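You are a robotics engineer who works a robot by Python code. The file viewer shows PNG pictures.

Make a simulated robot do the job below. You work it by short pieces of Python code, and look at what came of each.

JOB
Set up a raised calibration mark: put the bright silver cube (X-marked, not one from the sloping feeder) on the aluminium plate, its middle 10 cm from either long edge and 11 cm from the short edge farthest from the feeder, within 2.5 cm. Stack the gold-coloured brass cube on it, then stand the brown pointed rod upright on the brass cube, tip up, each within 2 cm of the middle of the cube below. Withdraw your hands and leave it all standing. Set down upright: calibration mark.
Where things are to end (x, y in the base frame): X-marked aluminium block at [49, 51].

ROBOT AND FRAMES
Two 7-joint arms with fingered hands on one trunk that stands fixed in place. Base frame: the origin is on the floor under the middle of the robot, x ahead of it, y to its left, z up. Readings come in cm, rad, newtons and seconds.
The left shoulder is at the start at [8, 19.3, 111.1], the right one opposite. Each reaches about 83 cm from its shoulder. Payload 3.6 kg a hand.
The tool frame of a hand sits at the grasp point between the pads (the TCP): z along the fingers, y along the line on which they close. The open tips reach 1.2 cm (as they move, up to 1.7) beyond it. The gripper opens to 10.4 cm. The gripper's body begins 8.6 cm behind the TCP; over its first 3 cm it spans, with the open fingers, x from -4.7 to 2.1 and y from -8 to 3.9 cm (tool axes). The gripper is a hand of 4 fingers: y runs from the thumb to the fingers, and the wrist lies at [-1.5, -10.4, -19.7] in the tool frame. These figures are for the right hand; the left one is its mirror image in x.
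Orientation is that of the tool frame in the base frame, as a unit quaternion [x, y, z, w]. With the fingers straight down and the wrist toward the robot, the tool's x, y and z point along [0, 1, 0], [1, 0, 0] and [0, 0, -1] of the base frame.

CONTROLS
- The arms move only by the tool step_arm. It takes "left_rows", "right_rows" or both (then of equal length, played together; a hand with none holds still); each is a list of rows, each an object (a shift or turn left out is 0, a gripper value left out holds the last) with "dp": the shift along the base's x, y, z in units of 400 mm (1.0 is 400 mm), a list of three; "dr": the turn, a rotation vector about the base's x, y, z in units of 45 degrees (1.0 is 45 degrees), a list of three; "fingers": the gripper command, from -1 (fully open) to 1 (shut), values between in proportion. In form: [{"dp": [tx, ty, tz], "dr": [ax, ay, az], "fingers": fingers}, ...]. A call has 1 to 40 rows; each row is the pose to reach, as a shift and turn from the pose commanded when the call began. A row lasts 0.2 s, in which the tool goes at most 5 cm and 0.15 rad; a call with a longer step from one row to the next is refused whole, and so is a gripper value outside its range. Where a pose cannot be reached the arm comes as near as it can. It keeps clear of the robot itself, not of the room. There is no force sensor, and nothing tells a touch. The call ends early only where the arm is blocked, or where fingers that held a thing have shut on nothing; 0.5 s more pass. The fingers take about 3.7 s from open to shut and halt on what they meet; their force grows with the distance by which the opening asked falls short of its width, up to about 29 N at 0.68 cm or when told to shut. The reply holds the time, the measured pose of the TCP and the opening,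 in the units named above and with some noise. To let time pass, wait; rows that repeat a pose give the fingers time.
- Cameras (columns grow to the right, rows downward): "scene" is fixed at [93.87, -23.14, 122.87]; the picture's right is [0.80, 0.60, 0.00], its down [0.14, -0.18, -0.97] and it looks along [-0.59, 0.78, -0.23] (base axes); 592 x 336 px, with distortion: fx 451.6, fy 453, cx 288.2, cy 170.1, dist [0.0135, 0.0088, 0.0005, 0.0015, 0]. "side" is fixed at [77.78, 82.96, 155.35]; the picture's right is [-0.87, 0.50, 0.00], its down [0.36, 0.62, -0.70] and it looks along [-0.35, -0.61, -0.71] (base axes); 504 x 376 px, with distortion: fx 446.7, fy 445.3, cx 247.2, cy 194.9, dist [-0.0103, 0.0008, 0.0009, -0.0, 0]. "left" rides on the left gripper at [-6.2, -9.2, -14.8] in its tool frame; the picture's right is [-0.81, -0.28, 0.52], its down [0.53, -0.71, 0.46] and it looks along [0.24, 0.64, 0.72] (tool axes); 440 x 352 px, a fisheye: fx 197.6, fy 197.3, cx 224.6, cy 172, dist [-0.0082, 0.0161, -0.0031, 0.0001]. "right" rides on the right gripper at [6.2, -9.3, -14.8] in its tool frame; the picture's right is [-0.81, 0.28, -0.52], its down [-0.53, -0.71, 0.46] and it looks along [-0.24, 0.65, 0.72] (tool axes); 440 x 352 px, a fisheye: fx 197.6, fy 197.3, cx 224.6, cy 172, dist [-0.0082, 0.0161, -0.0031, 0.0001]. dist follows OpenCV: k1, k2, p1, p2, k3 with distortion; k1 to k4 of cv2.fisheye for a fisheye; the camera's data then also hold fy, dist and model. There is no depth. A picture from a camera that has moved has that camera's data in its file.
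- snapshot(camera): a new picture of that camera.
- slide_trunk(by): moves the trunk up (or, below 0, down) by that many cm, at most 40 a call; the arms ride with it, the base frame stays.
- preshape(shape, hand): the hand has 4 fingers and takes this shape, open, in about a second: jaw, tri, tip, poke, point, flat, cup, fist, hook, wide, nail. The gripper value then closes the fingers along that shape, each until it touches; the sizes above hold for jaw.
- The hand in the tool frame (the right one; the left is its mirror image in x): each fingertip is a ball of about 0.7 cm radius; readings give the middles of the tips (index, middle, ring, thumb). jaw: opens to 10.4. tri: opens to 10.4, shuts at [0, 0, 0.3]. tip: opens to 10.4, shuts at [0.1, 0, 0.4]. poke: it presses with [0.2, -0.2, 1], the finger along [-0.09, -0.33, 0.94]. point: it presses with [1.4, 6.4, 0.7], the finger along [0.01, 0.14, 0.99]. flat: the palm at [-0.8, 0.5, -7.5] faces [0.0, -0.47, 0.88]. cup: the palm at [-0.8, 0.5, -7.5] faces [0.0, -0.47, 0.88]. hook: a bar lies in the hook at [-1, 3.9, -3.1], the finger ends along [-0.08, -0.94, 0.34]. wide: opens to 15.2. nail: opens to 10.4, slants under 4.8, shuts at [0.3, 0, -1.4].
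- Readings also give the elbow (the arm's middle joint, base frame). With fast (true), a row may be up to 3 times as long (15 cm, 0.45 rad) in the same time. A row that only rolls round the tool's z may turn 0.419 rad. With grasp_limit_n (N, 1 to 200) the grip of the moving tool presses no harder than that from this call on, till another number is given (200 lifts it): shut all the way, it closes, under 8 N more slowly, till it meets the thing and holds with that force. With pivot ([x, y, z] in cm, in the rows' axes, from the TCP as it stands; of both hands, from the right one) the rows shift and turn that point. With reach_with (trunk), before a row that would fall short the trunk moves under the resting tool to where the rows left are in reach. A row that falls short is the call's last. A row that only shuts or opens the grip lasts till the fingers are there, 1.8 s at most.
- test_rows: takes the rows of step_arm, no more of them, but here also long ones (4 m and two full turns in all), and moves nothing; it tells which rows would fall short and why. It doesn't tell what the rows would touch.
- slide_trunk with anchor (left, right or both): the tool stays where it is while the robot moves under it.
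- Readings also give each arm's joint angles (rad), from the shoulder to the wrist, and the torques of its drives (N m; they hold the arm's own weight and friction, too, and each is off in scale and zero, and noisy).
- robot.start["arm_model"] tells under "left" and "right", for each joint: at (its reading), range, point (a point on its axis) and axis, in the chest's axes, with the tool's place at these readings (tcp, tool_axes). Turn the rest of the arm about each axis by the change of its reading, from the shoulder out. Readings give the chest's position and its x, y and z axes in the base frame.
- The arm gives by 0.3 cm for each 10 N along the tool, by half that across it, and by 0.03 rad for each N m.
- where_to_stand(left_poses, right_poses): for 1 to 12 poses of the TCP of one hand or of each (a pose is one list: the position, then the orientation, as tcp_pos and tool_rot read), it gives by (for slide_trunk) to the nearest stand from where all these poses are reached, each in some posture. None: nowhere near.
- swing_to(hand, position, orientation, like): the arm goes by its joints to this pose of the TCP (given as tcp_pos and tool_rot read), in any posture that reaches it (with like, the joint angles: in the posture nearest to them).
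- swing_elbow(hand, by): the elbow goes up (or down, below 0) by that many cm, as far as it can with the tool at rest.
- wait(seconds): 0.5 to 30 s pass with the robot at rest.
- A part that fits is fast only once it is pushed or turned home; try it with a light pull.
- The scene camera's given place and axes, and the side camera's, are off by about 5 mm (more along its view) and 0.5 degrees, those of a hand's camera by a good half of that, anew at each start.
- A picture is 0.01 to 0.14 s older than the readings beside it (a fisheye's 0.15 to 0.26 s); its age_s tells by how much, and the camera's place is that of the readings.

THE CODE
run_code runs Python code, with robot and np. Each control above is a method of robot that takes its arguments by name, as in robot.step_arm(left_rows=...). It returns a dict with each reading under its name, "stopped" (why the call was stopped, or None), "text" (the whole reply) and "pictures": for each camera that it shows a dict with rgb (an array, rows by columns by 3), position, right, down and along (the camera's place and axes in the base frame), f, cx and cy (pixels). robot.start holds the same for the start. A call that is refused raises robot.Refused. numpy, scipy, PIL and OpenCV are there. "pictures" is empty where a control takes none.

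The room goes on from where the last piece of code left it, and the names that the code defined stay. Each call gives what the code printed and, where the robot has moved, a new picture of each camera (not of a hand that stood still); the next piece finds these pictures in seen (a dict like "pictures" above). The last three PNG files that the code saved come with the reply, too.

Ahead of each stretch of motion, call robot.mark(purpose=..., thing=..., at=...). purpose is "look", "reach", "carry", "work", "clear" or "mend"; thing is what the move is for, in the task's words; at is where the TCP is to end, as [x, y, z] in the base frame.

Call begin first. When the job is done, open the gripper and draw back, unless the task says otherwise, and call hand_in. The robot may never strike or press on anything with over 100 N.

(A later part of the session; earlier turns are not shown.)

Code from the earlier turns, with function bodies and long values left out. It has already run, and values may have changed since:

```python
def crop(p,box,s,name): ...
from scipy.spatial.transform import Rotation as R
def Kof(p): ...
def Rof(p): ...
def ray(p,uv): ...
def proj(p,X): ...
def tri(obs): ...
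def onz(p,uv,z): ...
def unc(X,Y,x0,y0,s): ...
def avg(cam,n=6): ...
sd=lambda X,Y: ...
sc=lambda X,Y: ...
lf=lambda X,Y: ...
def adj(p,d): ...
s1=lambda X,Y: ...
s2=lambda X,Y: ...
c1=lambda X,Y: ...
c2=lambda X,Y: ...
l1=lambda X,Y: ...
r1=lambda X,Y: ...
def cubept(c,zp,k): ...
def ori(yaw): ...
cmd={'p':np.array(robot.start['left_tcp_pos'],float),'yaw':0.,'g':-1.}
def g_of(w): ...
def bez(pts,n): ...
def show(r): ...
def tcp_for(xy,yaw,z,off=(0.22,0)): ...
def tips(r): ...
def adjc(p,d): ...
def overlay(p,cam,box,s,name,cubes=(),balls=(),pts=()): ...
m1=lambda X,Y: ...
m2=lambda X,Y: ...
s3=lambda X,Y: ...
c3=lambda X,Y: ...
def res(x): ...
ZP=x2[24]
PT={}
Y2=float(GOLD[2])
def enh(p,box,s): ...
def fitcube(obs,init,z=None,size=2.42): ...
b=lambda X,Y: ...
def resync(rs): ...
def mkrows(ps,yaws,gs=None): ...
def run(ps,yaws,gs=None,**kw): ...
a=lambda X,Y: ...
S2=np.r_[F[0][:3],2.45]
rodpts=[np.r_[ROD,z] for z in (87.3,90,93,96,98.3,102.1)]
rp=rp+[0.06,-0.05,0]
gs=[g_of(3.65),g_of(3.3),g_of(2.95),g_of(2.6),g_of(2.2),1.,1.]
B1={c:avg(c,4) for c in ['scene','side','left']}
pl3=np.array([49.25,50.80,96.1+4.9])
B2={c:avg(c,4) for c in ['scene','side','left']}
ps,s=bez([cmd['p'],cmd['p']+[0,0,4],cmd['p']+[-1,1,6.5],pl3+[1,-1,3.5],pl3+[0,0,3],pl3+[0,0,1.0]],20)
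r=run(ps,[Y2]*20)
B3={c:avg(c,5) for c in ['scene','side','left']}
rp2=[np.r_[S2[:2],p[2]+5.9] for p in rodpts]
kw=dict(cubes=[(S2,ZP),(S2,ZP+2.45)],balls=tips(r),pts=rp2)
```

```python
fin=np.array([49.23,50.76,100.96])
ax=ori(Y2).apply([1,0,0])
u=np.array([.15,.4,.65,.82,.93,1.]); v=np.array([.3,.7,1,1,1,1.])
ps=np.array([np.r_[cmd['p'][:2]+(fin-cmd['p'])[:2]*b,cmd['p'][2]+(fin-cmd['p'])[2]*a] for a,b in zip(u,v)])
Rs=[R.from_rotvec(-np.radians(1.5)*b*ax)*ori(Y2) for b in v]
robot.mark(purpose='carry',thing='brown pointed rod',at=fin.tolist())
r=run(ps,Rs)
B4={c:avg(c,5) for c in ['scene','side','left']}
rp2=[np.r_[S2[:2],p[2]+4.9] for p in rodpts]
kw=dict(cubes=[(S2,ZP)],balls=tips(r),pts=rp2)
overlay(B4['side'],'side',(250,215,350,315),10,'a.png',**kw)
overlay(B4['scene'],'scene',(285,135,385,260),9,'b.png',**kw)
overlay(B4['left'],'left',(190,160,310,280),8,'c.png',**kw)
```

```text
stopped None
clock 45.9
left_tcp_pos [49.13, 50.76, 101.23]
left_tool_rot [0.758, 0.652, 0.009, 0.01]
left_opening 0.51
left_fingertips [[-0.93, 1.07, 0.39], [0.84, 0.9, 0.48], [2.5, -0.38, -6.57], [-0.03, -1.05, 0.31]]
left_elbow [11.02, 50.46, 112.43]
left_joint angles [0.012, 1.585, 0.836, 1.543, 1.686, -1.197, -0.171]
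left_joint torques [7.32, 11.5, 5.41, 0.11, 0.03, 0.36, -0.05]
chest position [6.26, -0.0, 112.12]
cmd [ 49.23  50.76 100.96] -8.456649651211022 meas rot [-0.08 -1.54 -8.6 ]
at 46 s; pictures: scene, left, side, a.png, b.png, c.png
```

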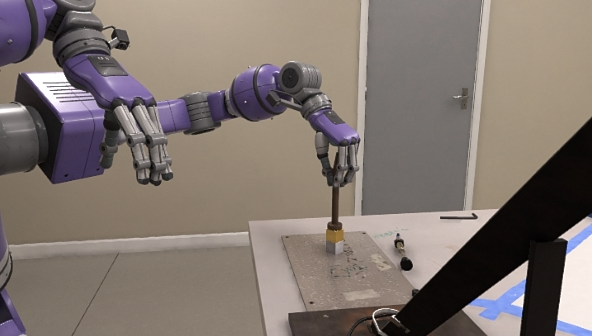

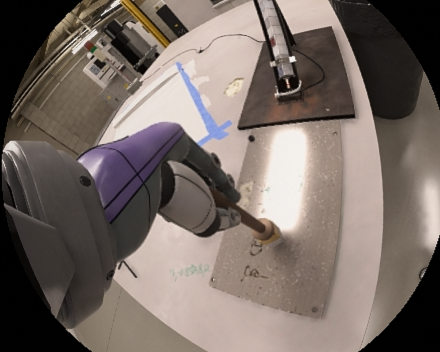

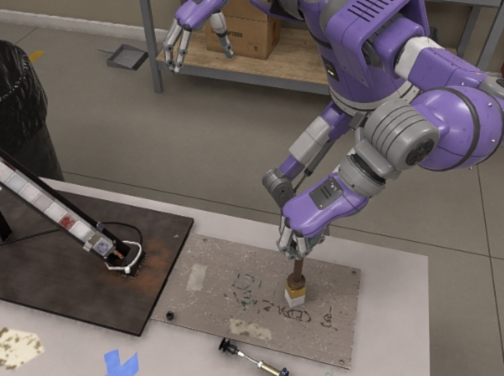

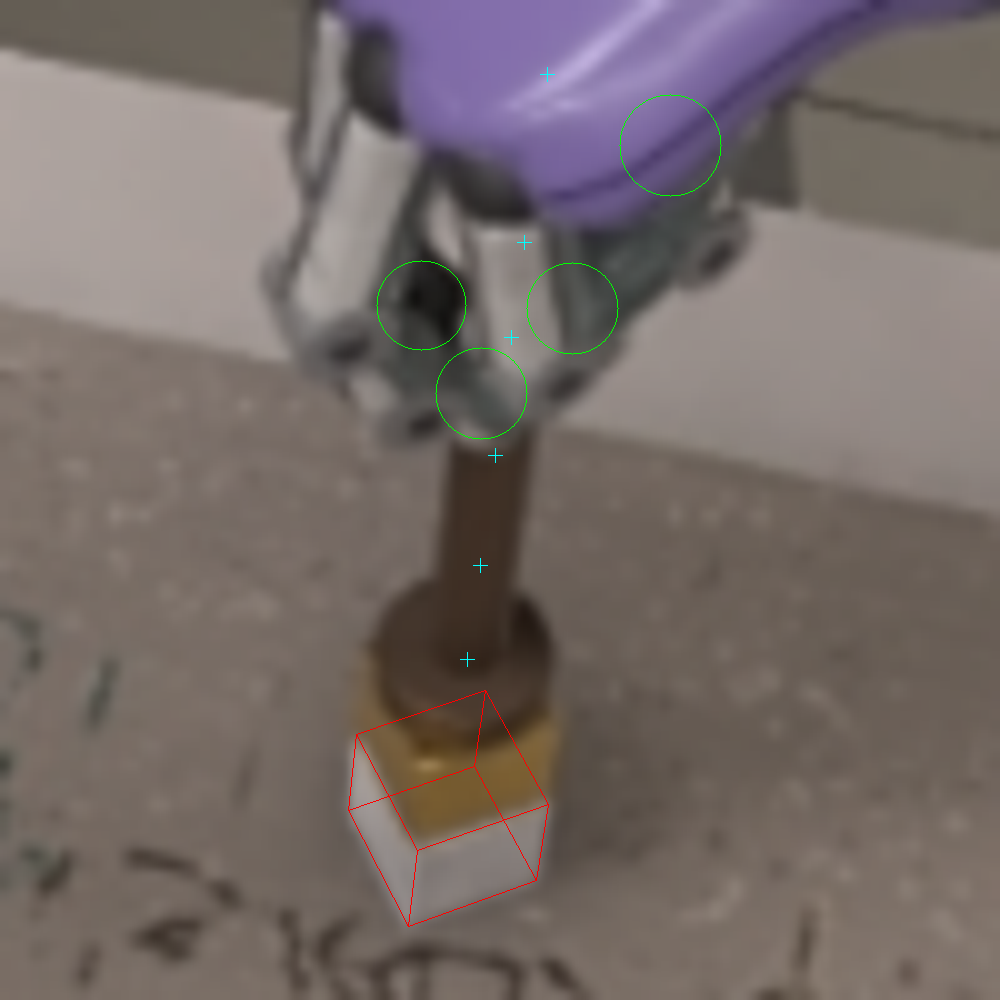

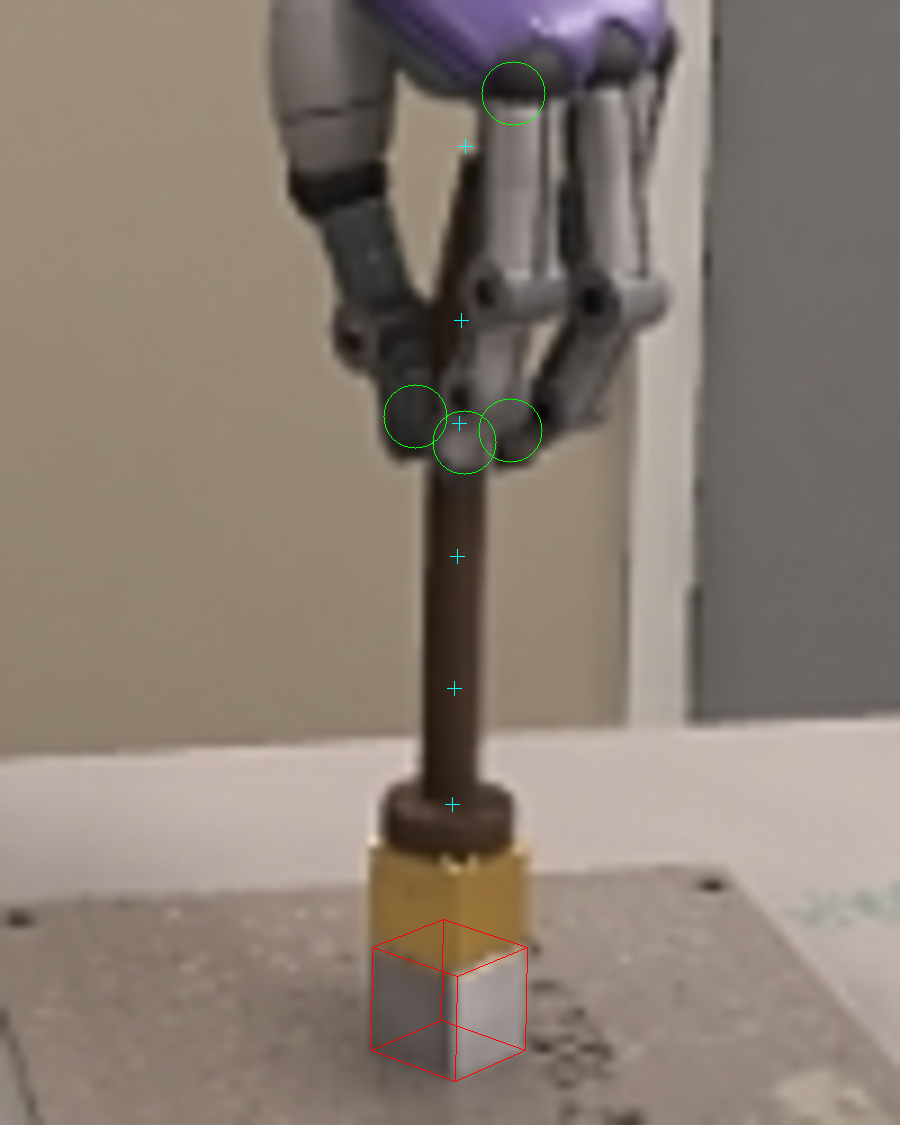

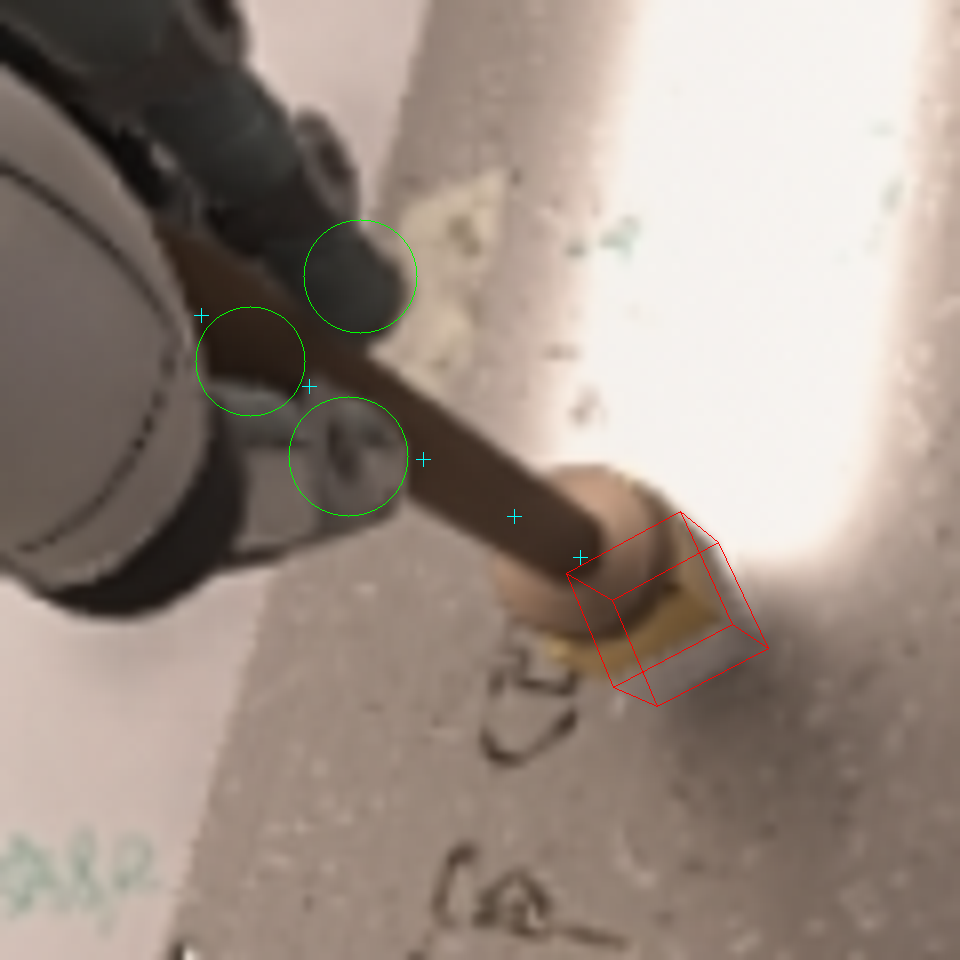

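```python
robot.mark(purpose='clear',thing='brown pointed rod',at=[42.,44.,113.])
Rf=cmd['R']; p=fin+[0,0,.12]
r=run(np.array([p,p]),[Rf]*2,[None,g_of(4.6)])
B5={c:avg(c,3) for c in ['scene','side','left']}
kw=dict(cubes=[(S2,ZP)],balls=tips(r),pts=rp2)
overlay(B5['scene'],'scene',(285,135,385,260),9,'b.png',**kw)
overlay(B5['left'],'left',(170,140,310,280),7,'c.png',**kw)
end=np.array([42.,44.,113.])
psw,s=bez([p,p+[0,0,6],p+[0,0,11],p+[0,0,13],p+[-2,-2,12.5],end],14)
print(psw); print(robot.test_rows(left_rows=mkrows(psw,[Rf]*14))['text'])
```

```text
stopped None
clock 47.5
left_tcp_pos [49.21, 50.78, 101.14]
left_tool_rot [0.758, 0.653, 0.008, 0.008]
left_opening 4.59
left_fingertips [[-0.84, 3.0, 0.34], [0.94, 3.0, 0.34], [2.5, -0.69, -5.59], [0.06, -3.14, 0.35]]
left_elbow [10.89, 50.24, 112.5]
left_joint angles [0.012, 1.587, 0.834, 1.541, 1.686, -1.197, -0.173]
left_joint torques [9.0, 12.61, 6.69, -0.27, 0.18, 0.59, -0.07]
chest position [6.29, 0.01, 112.11]
cmd [ 49.23  50.76 101.08] -8.456649651211022 meas rot [ 0.   -1.3  -8.51]
[[ 49.23  50.76 101.34]
 [ 49.23  50.76 102.1 ]
 [ 49.23  50.76 103.32]
 [ 49.23  50.76 104.95]
 [ 49.21  50.74 106.9 ]
 [ 49.14  50.67 109.07]
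 [ 48.85  50.39 111.31]
 [ 47.81  49.4  113.  ]
 [ 46.27  47.94 113.37]
 [ 44.84  46.61 113.31]
 [ 43.65  45.51 113.19]
 [ 42.75  44.68 113.08]
 [ 42.19  44.17 113.02]
 [ 42.    44.   113.  ]]
every row is in reach
left fingertips at the last pose, as now bent (base frame): [[44.8, 42.7, 112.7], [45.1, 44.5, 112.7], [41.5, 46.6, 118.6], [38.9, 44.5, 112.6]]
at 48 s; pictures: scene, left, side, b.png, c.png
```

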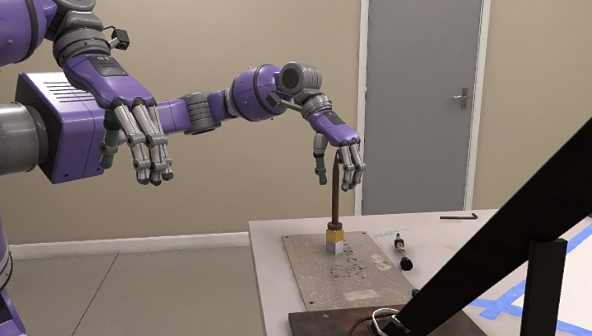

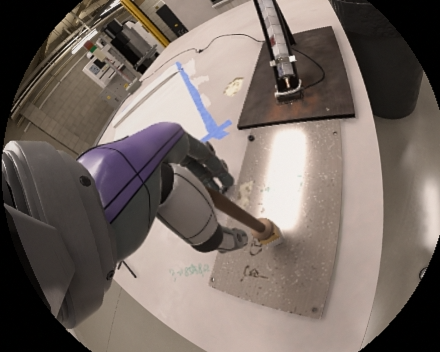

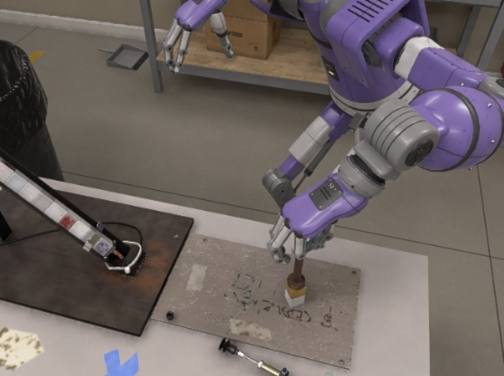

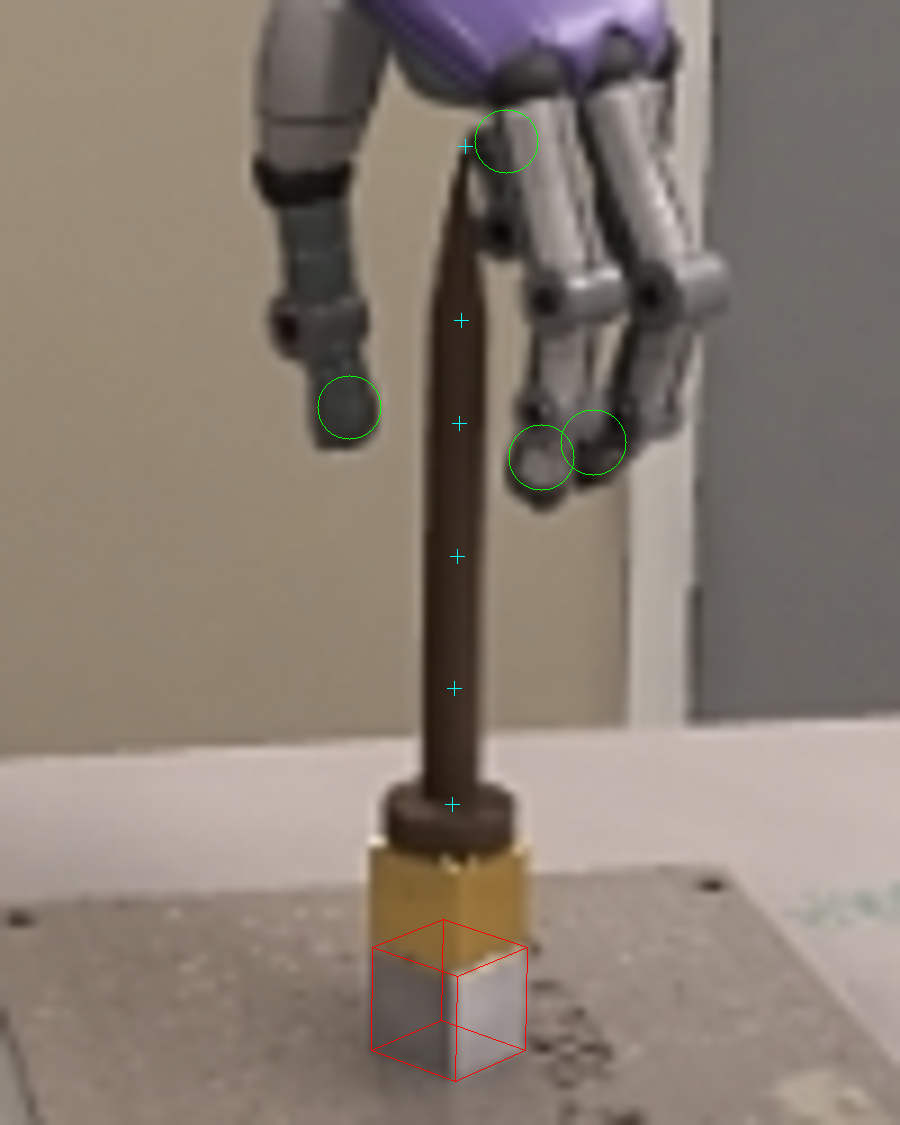

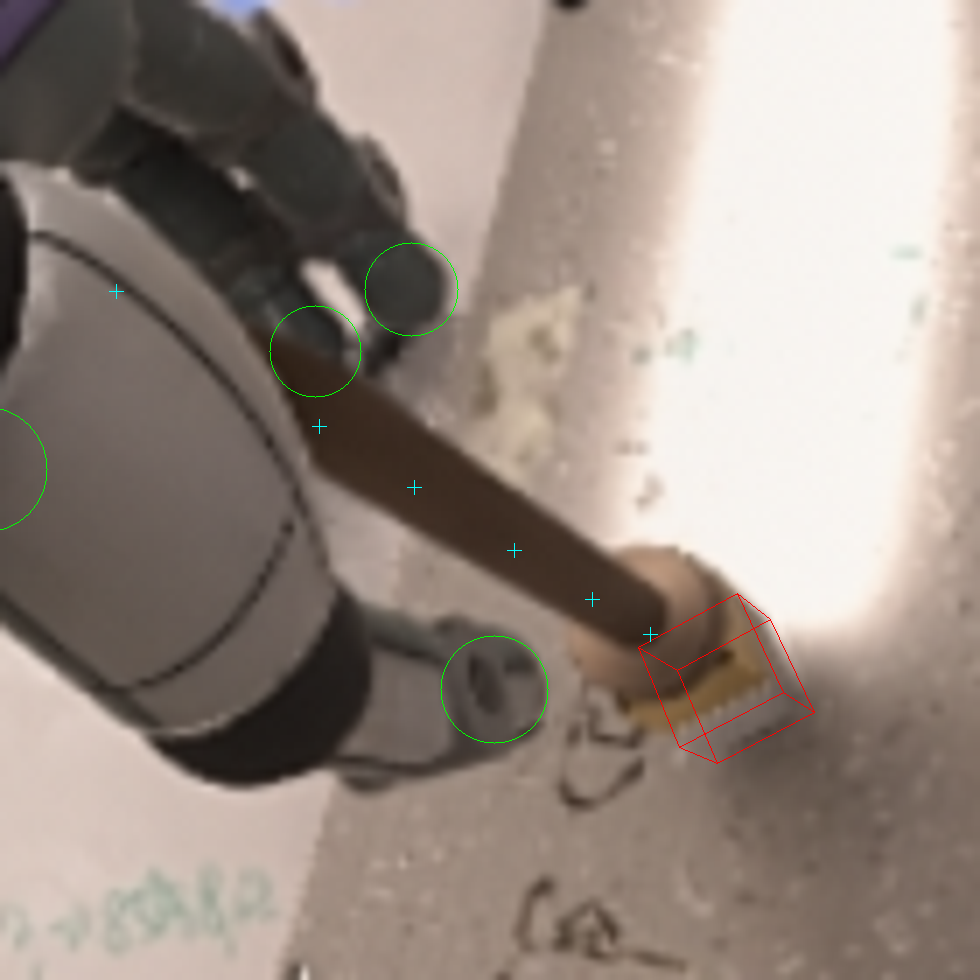

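```python
end=np.array([39.,43.,113.])
psw,s=bez([p,p+[0,0,6],p+[0,0,11],p+[0,0,13],p+[-2,-2,12.5],end],15)
t=robot.test_rows(left_rows=mkrows(psw,[Rf]*15))['text'];print(t); assert 'every row is in reach' in t
robot.mark(purpose='clear',thing='brown pointed rod',at=end.tolist())
gs=np.maximum(g_of(4.6)-np.arange(1,16)*.095,-1)
r=run(psw,[Rf]*15,gs)
B6={c:avg(c,5) for c in ['scene','side']}
crop(B6['side'],(130,200,380,376),5,'a.png')
crop(B6['scene'],(270,135,430,310),6,'b.png')
d=np.r_[S2[:2],ZP]-PT['k1']; e=PT['k2']-PT['k1']; W=np.linalg.norm(e); e=e/W
print('from long edges',d@e,W-d@e,'from short edge',d@np.array([e[1],-e[0],0]))
```

```text
every row is in reach
left fingertips at the last pose, as now bent (base frame): [[41.8, 41.7, 112.7], [42.1, 43.5, 112.7], [38.5, 45.6, 118.6], [35.9, 43.5, 112.6]]
stopped None
clock 50.9
left_tcp_pos [38.9, 43.04, 113.04]
left_tool_rot [0.757, 0.653, 0.008, 0.008]
left_opening 9.85
left_fingertips [[-0.86, 5.9, 0.3], [0.83, 5.87, 0.49], [2.45, -0.7, -5.53], [-0.07, -5.96, 0.21]]
left_elbow [9.36, 50.47, 110.92]
left_joint angles [0.377, 1.496, 1.026, 1.888, 1.667, -1.731, 0.155]
left_joint torques [6.78, 12.38, 4.88, -0.52, -0.01, 0.6, -0.03]
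chest position [6.29, 0.01, 112.11]
cmd [ 39.  43. 113.] -8.456649651211022 meas rot [ 0.   -1.3  -8.44]
from long edges 9.55045053339821 9.873369738583092 from short edge 10.68434411983863
at 51 s; pictures: scene, left, side, a.png, b.png
```

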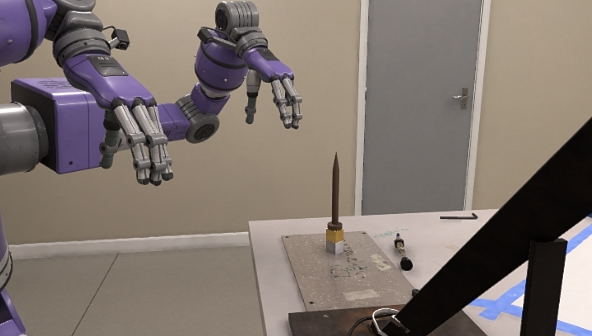

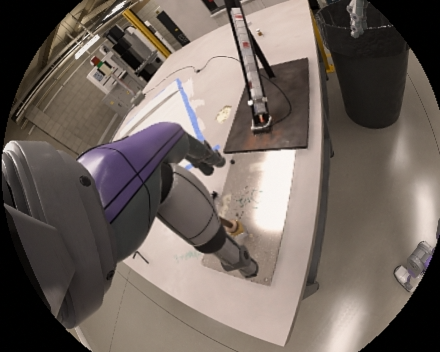

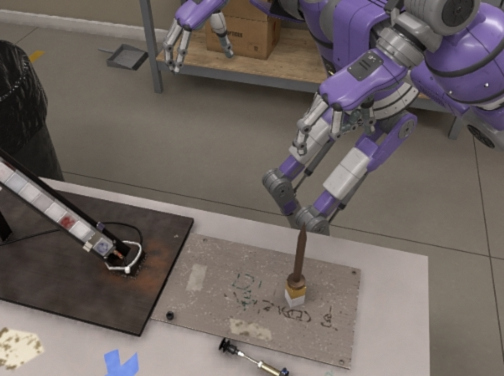

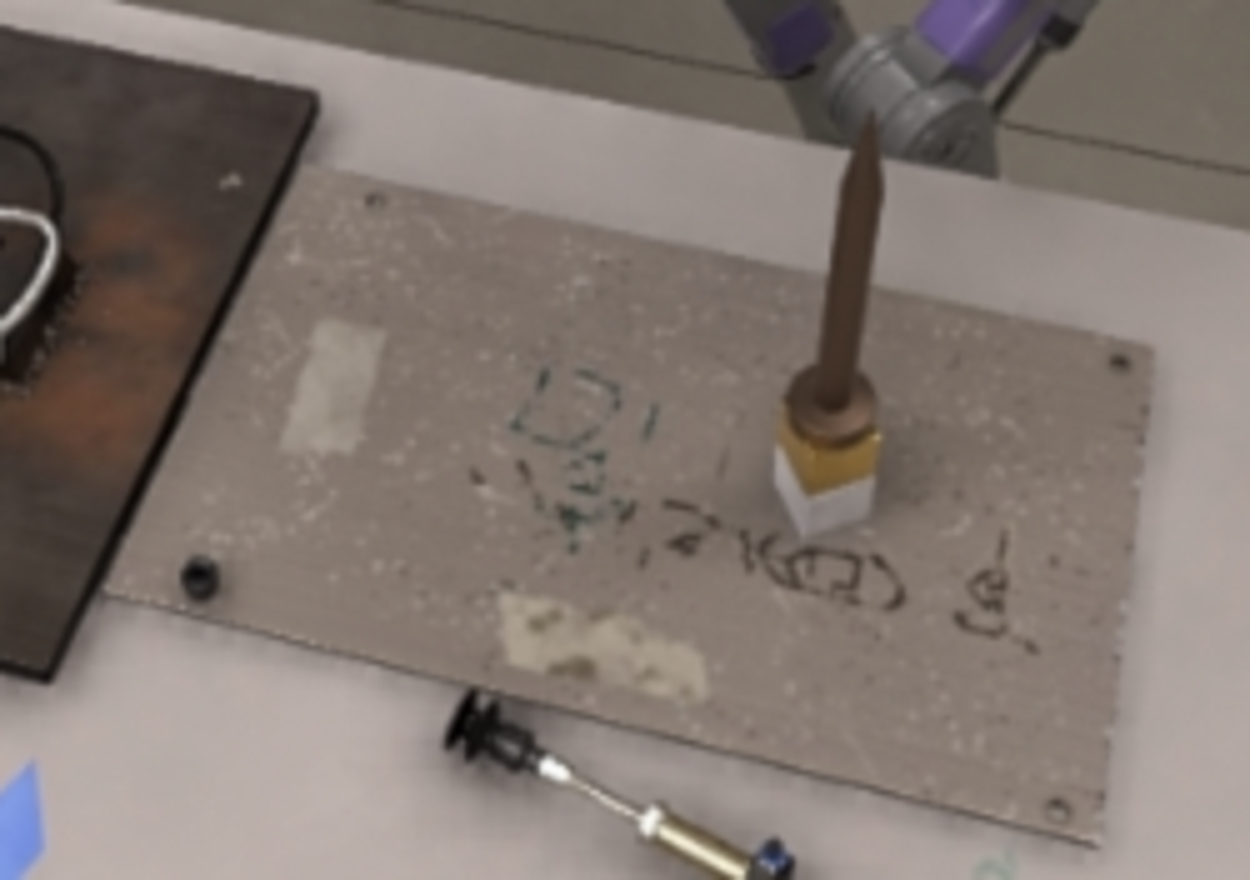

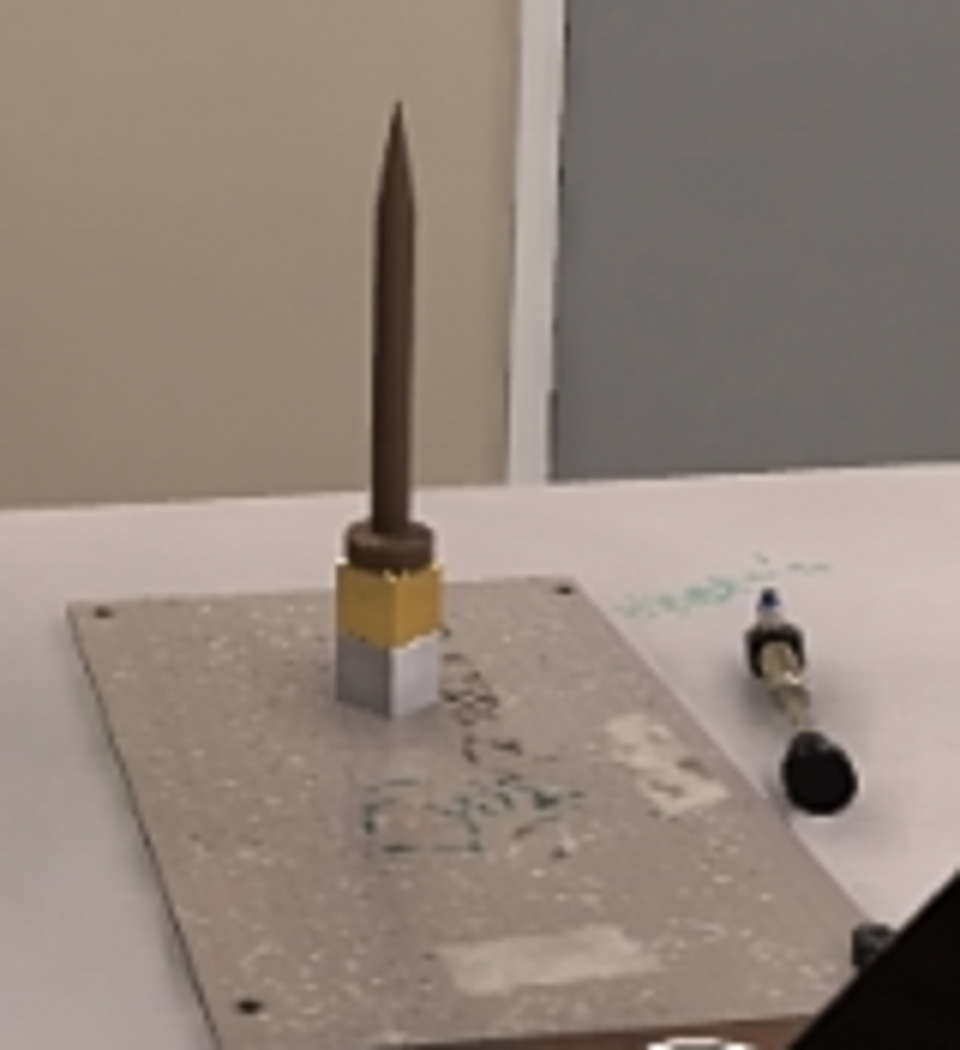

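Request:
hand_in()

```text
Handed in.
```

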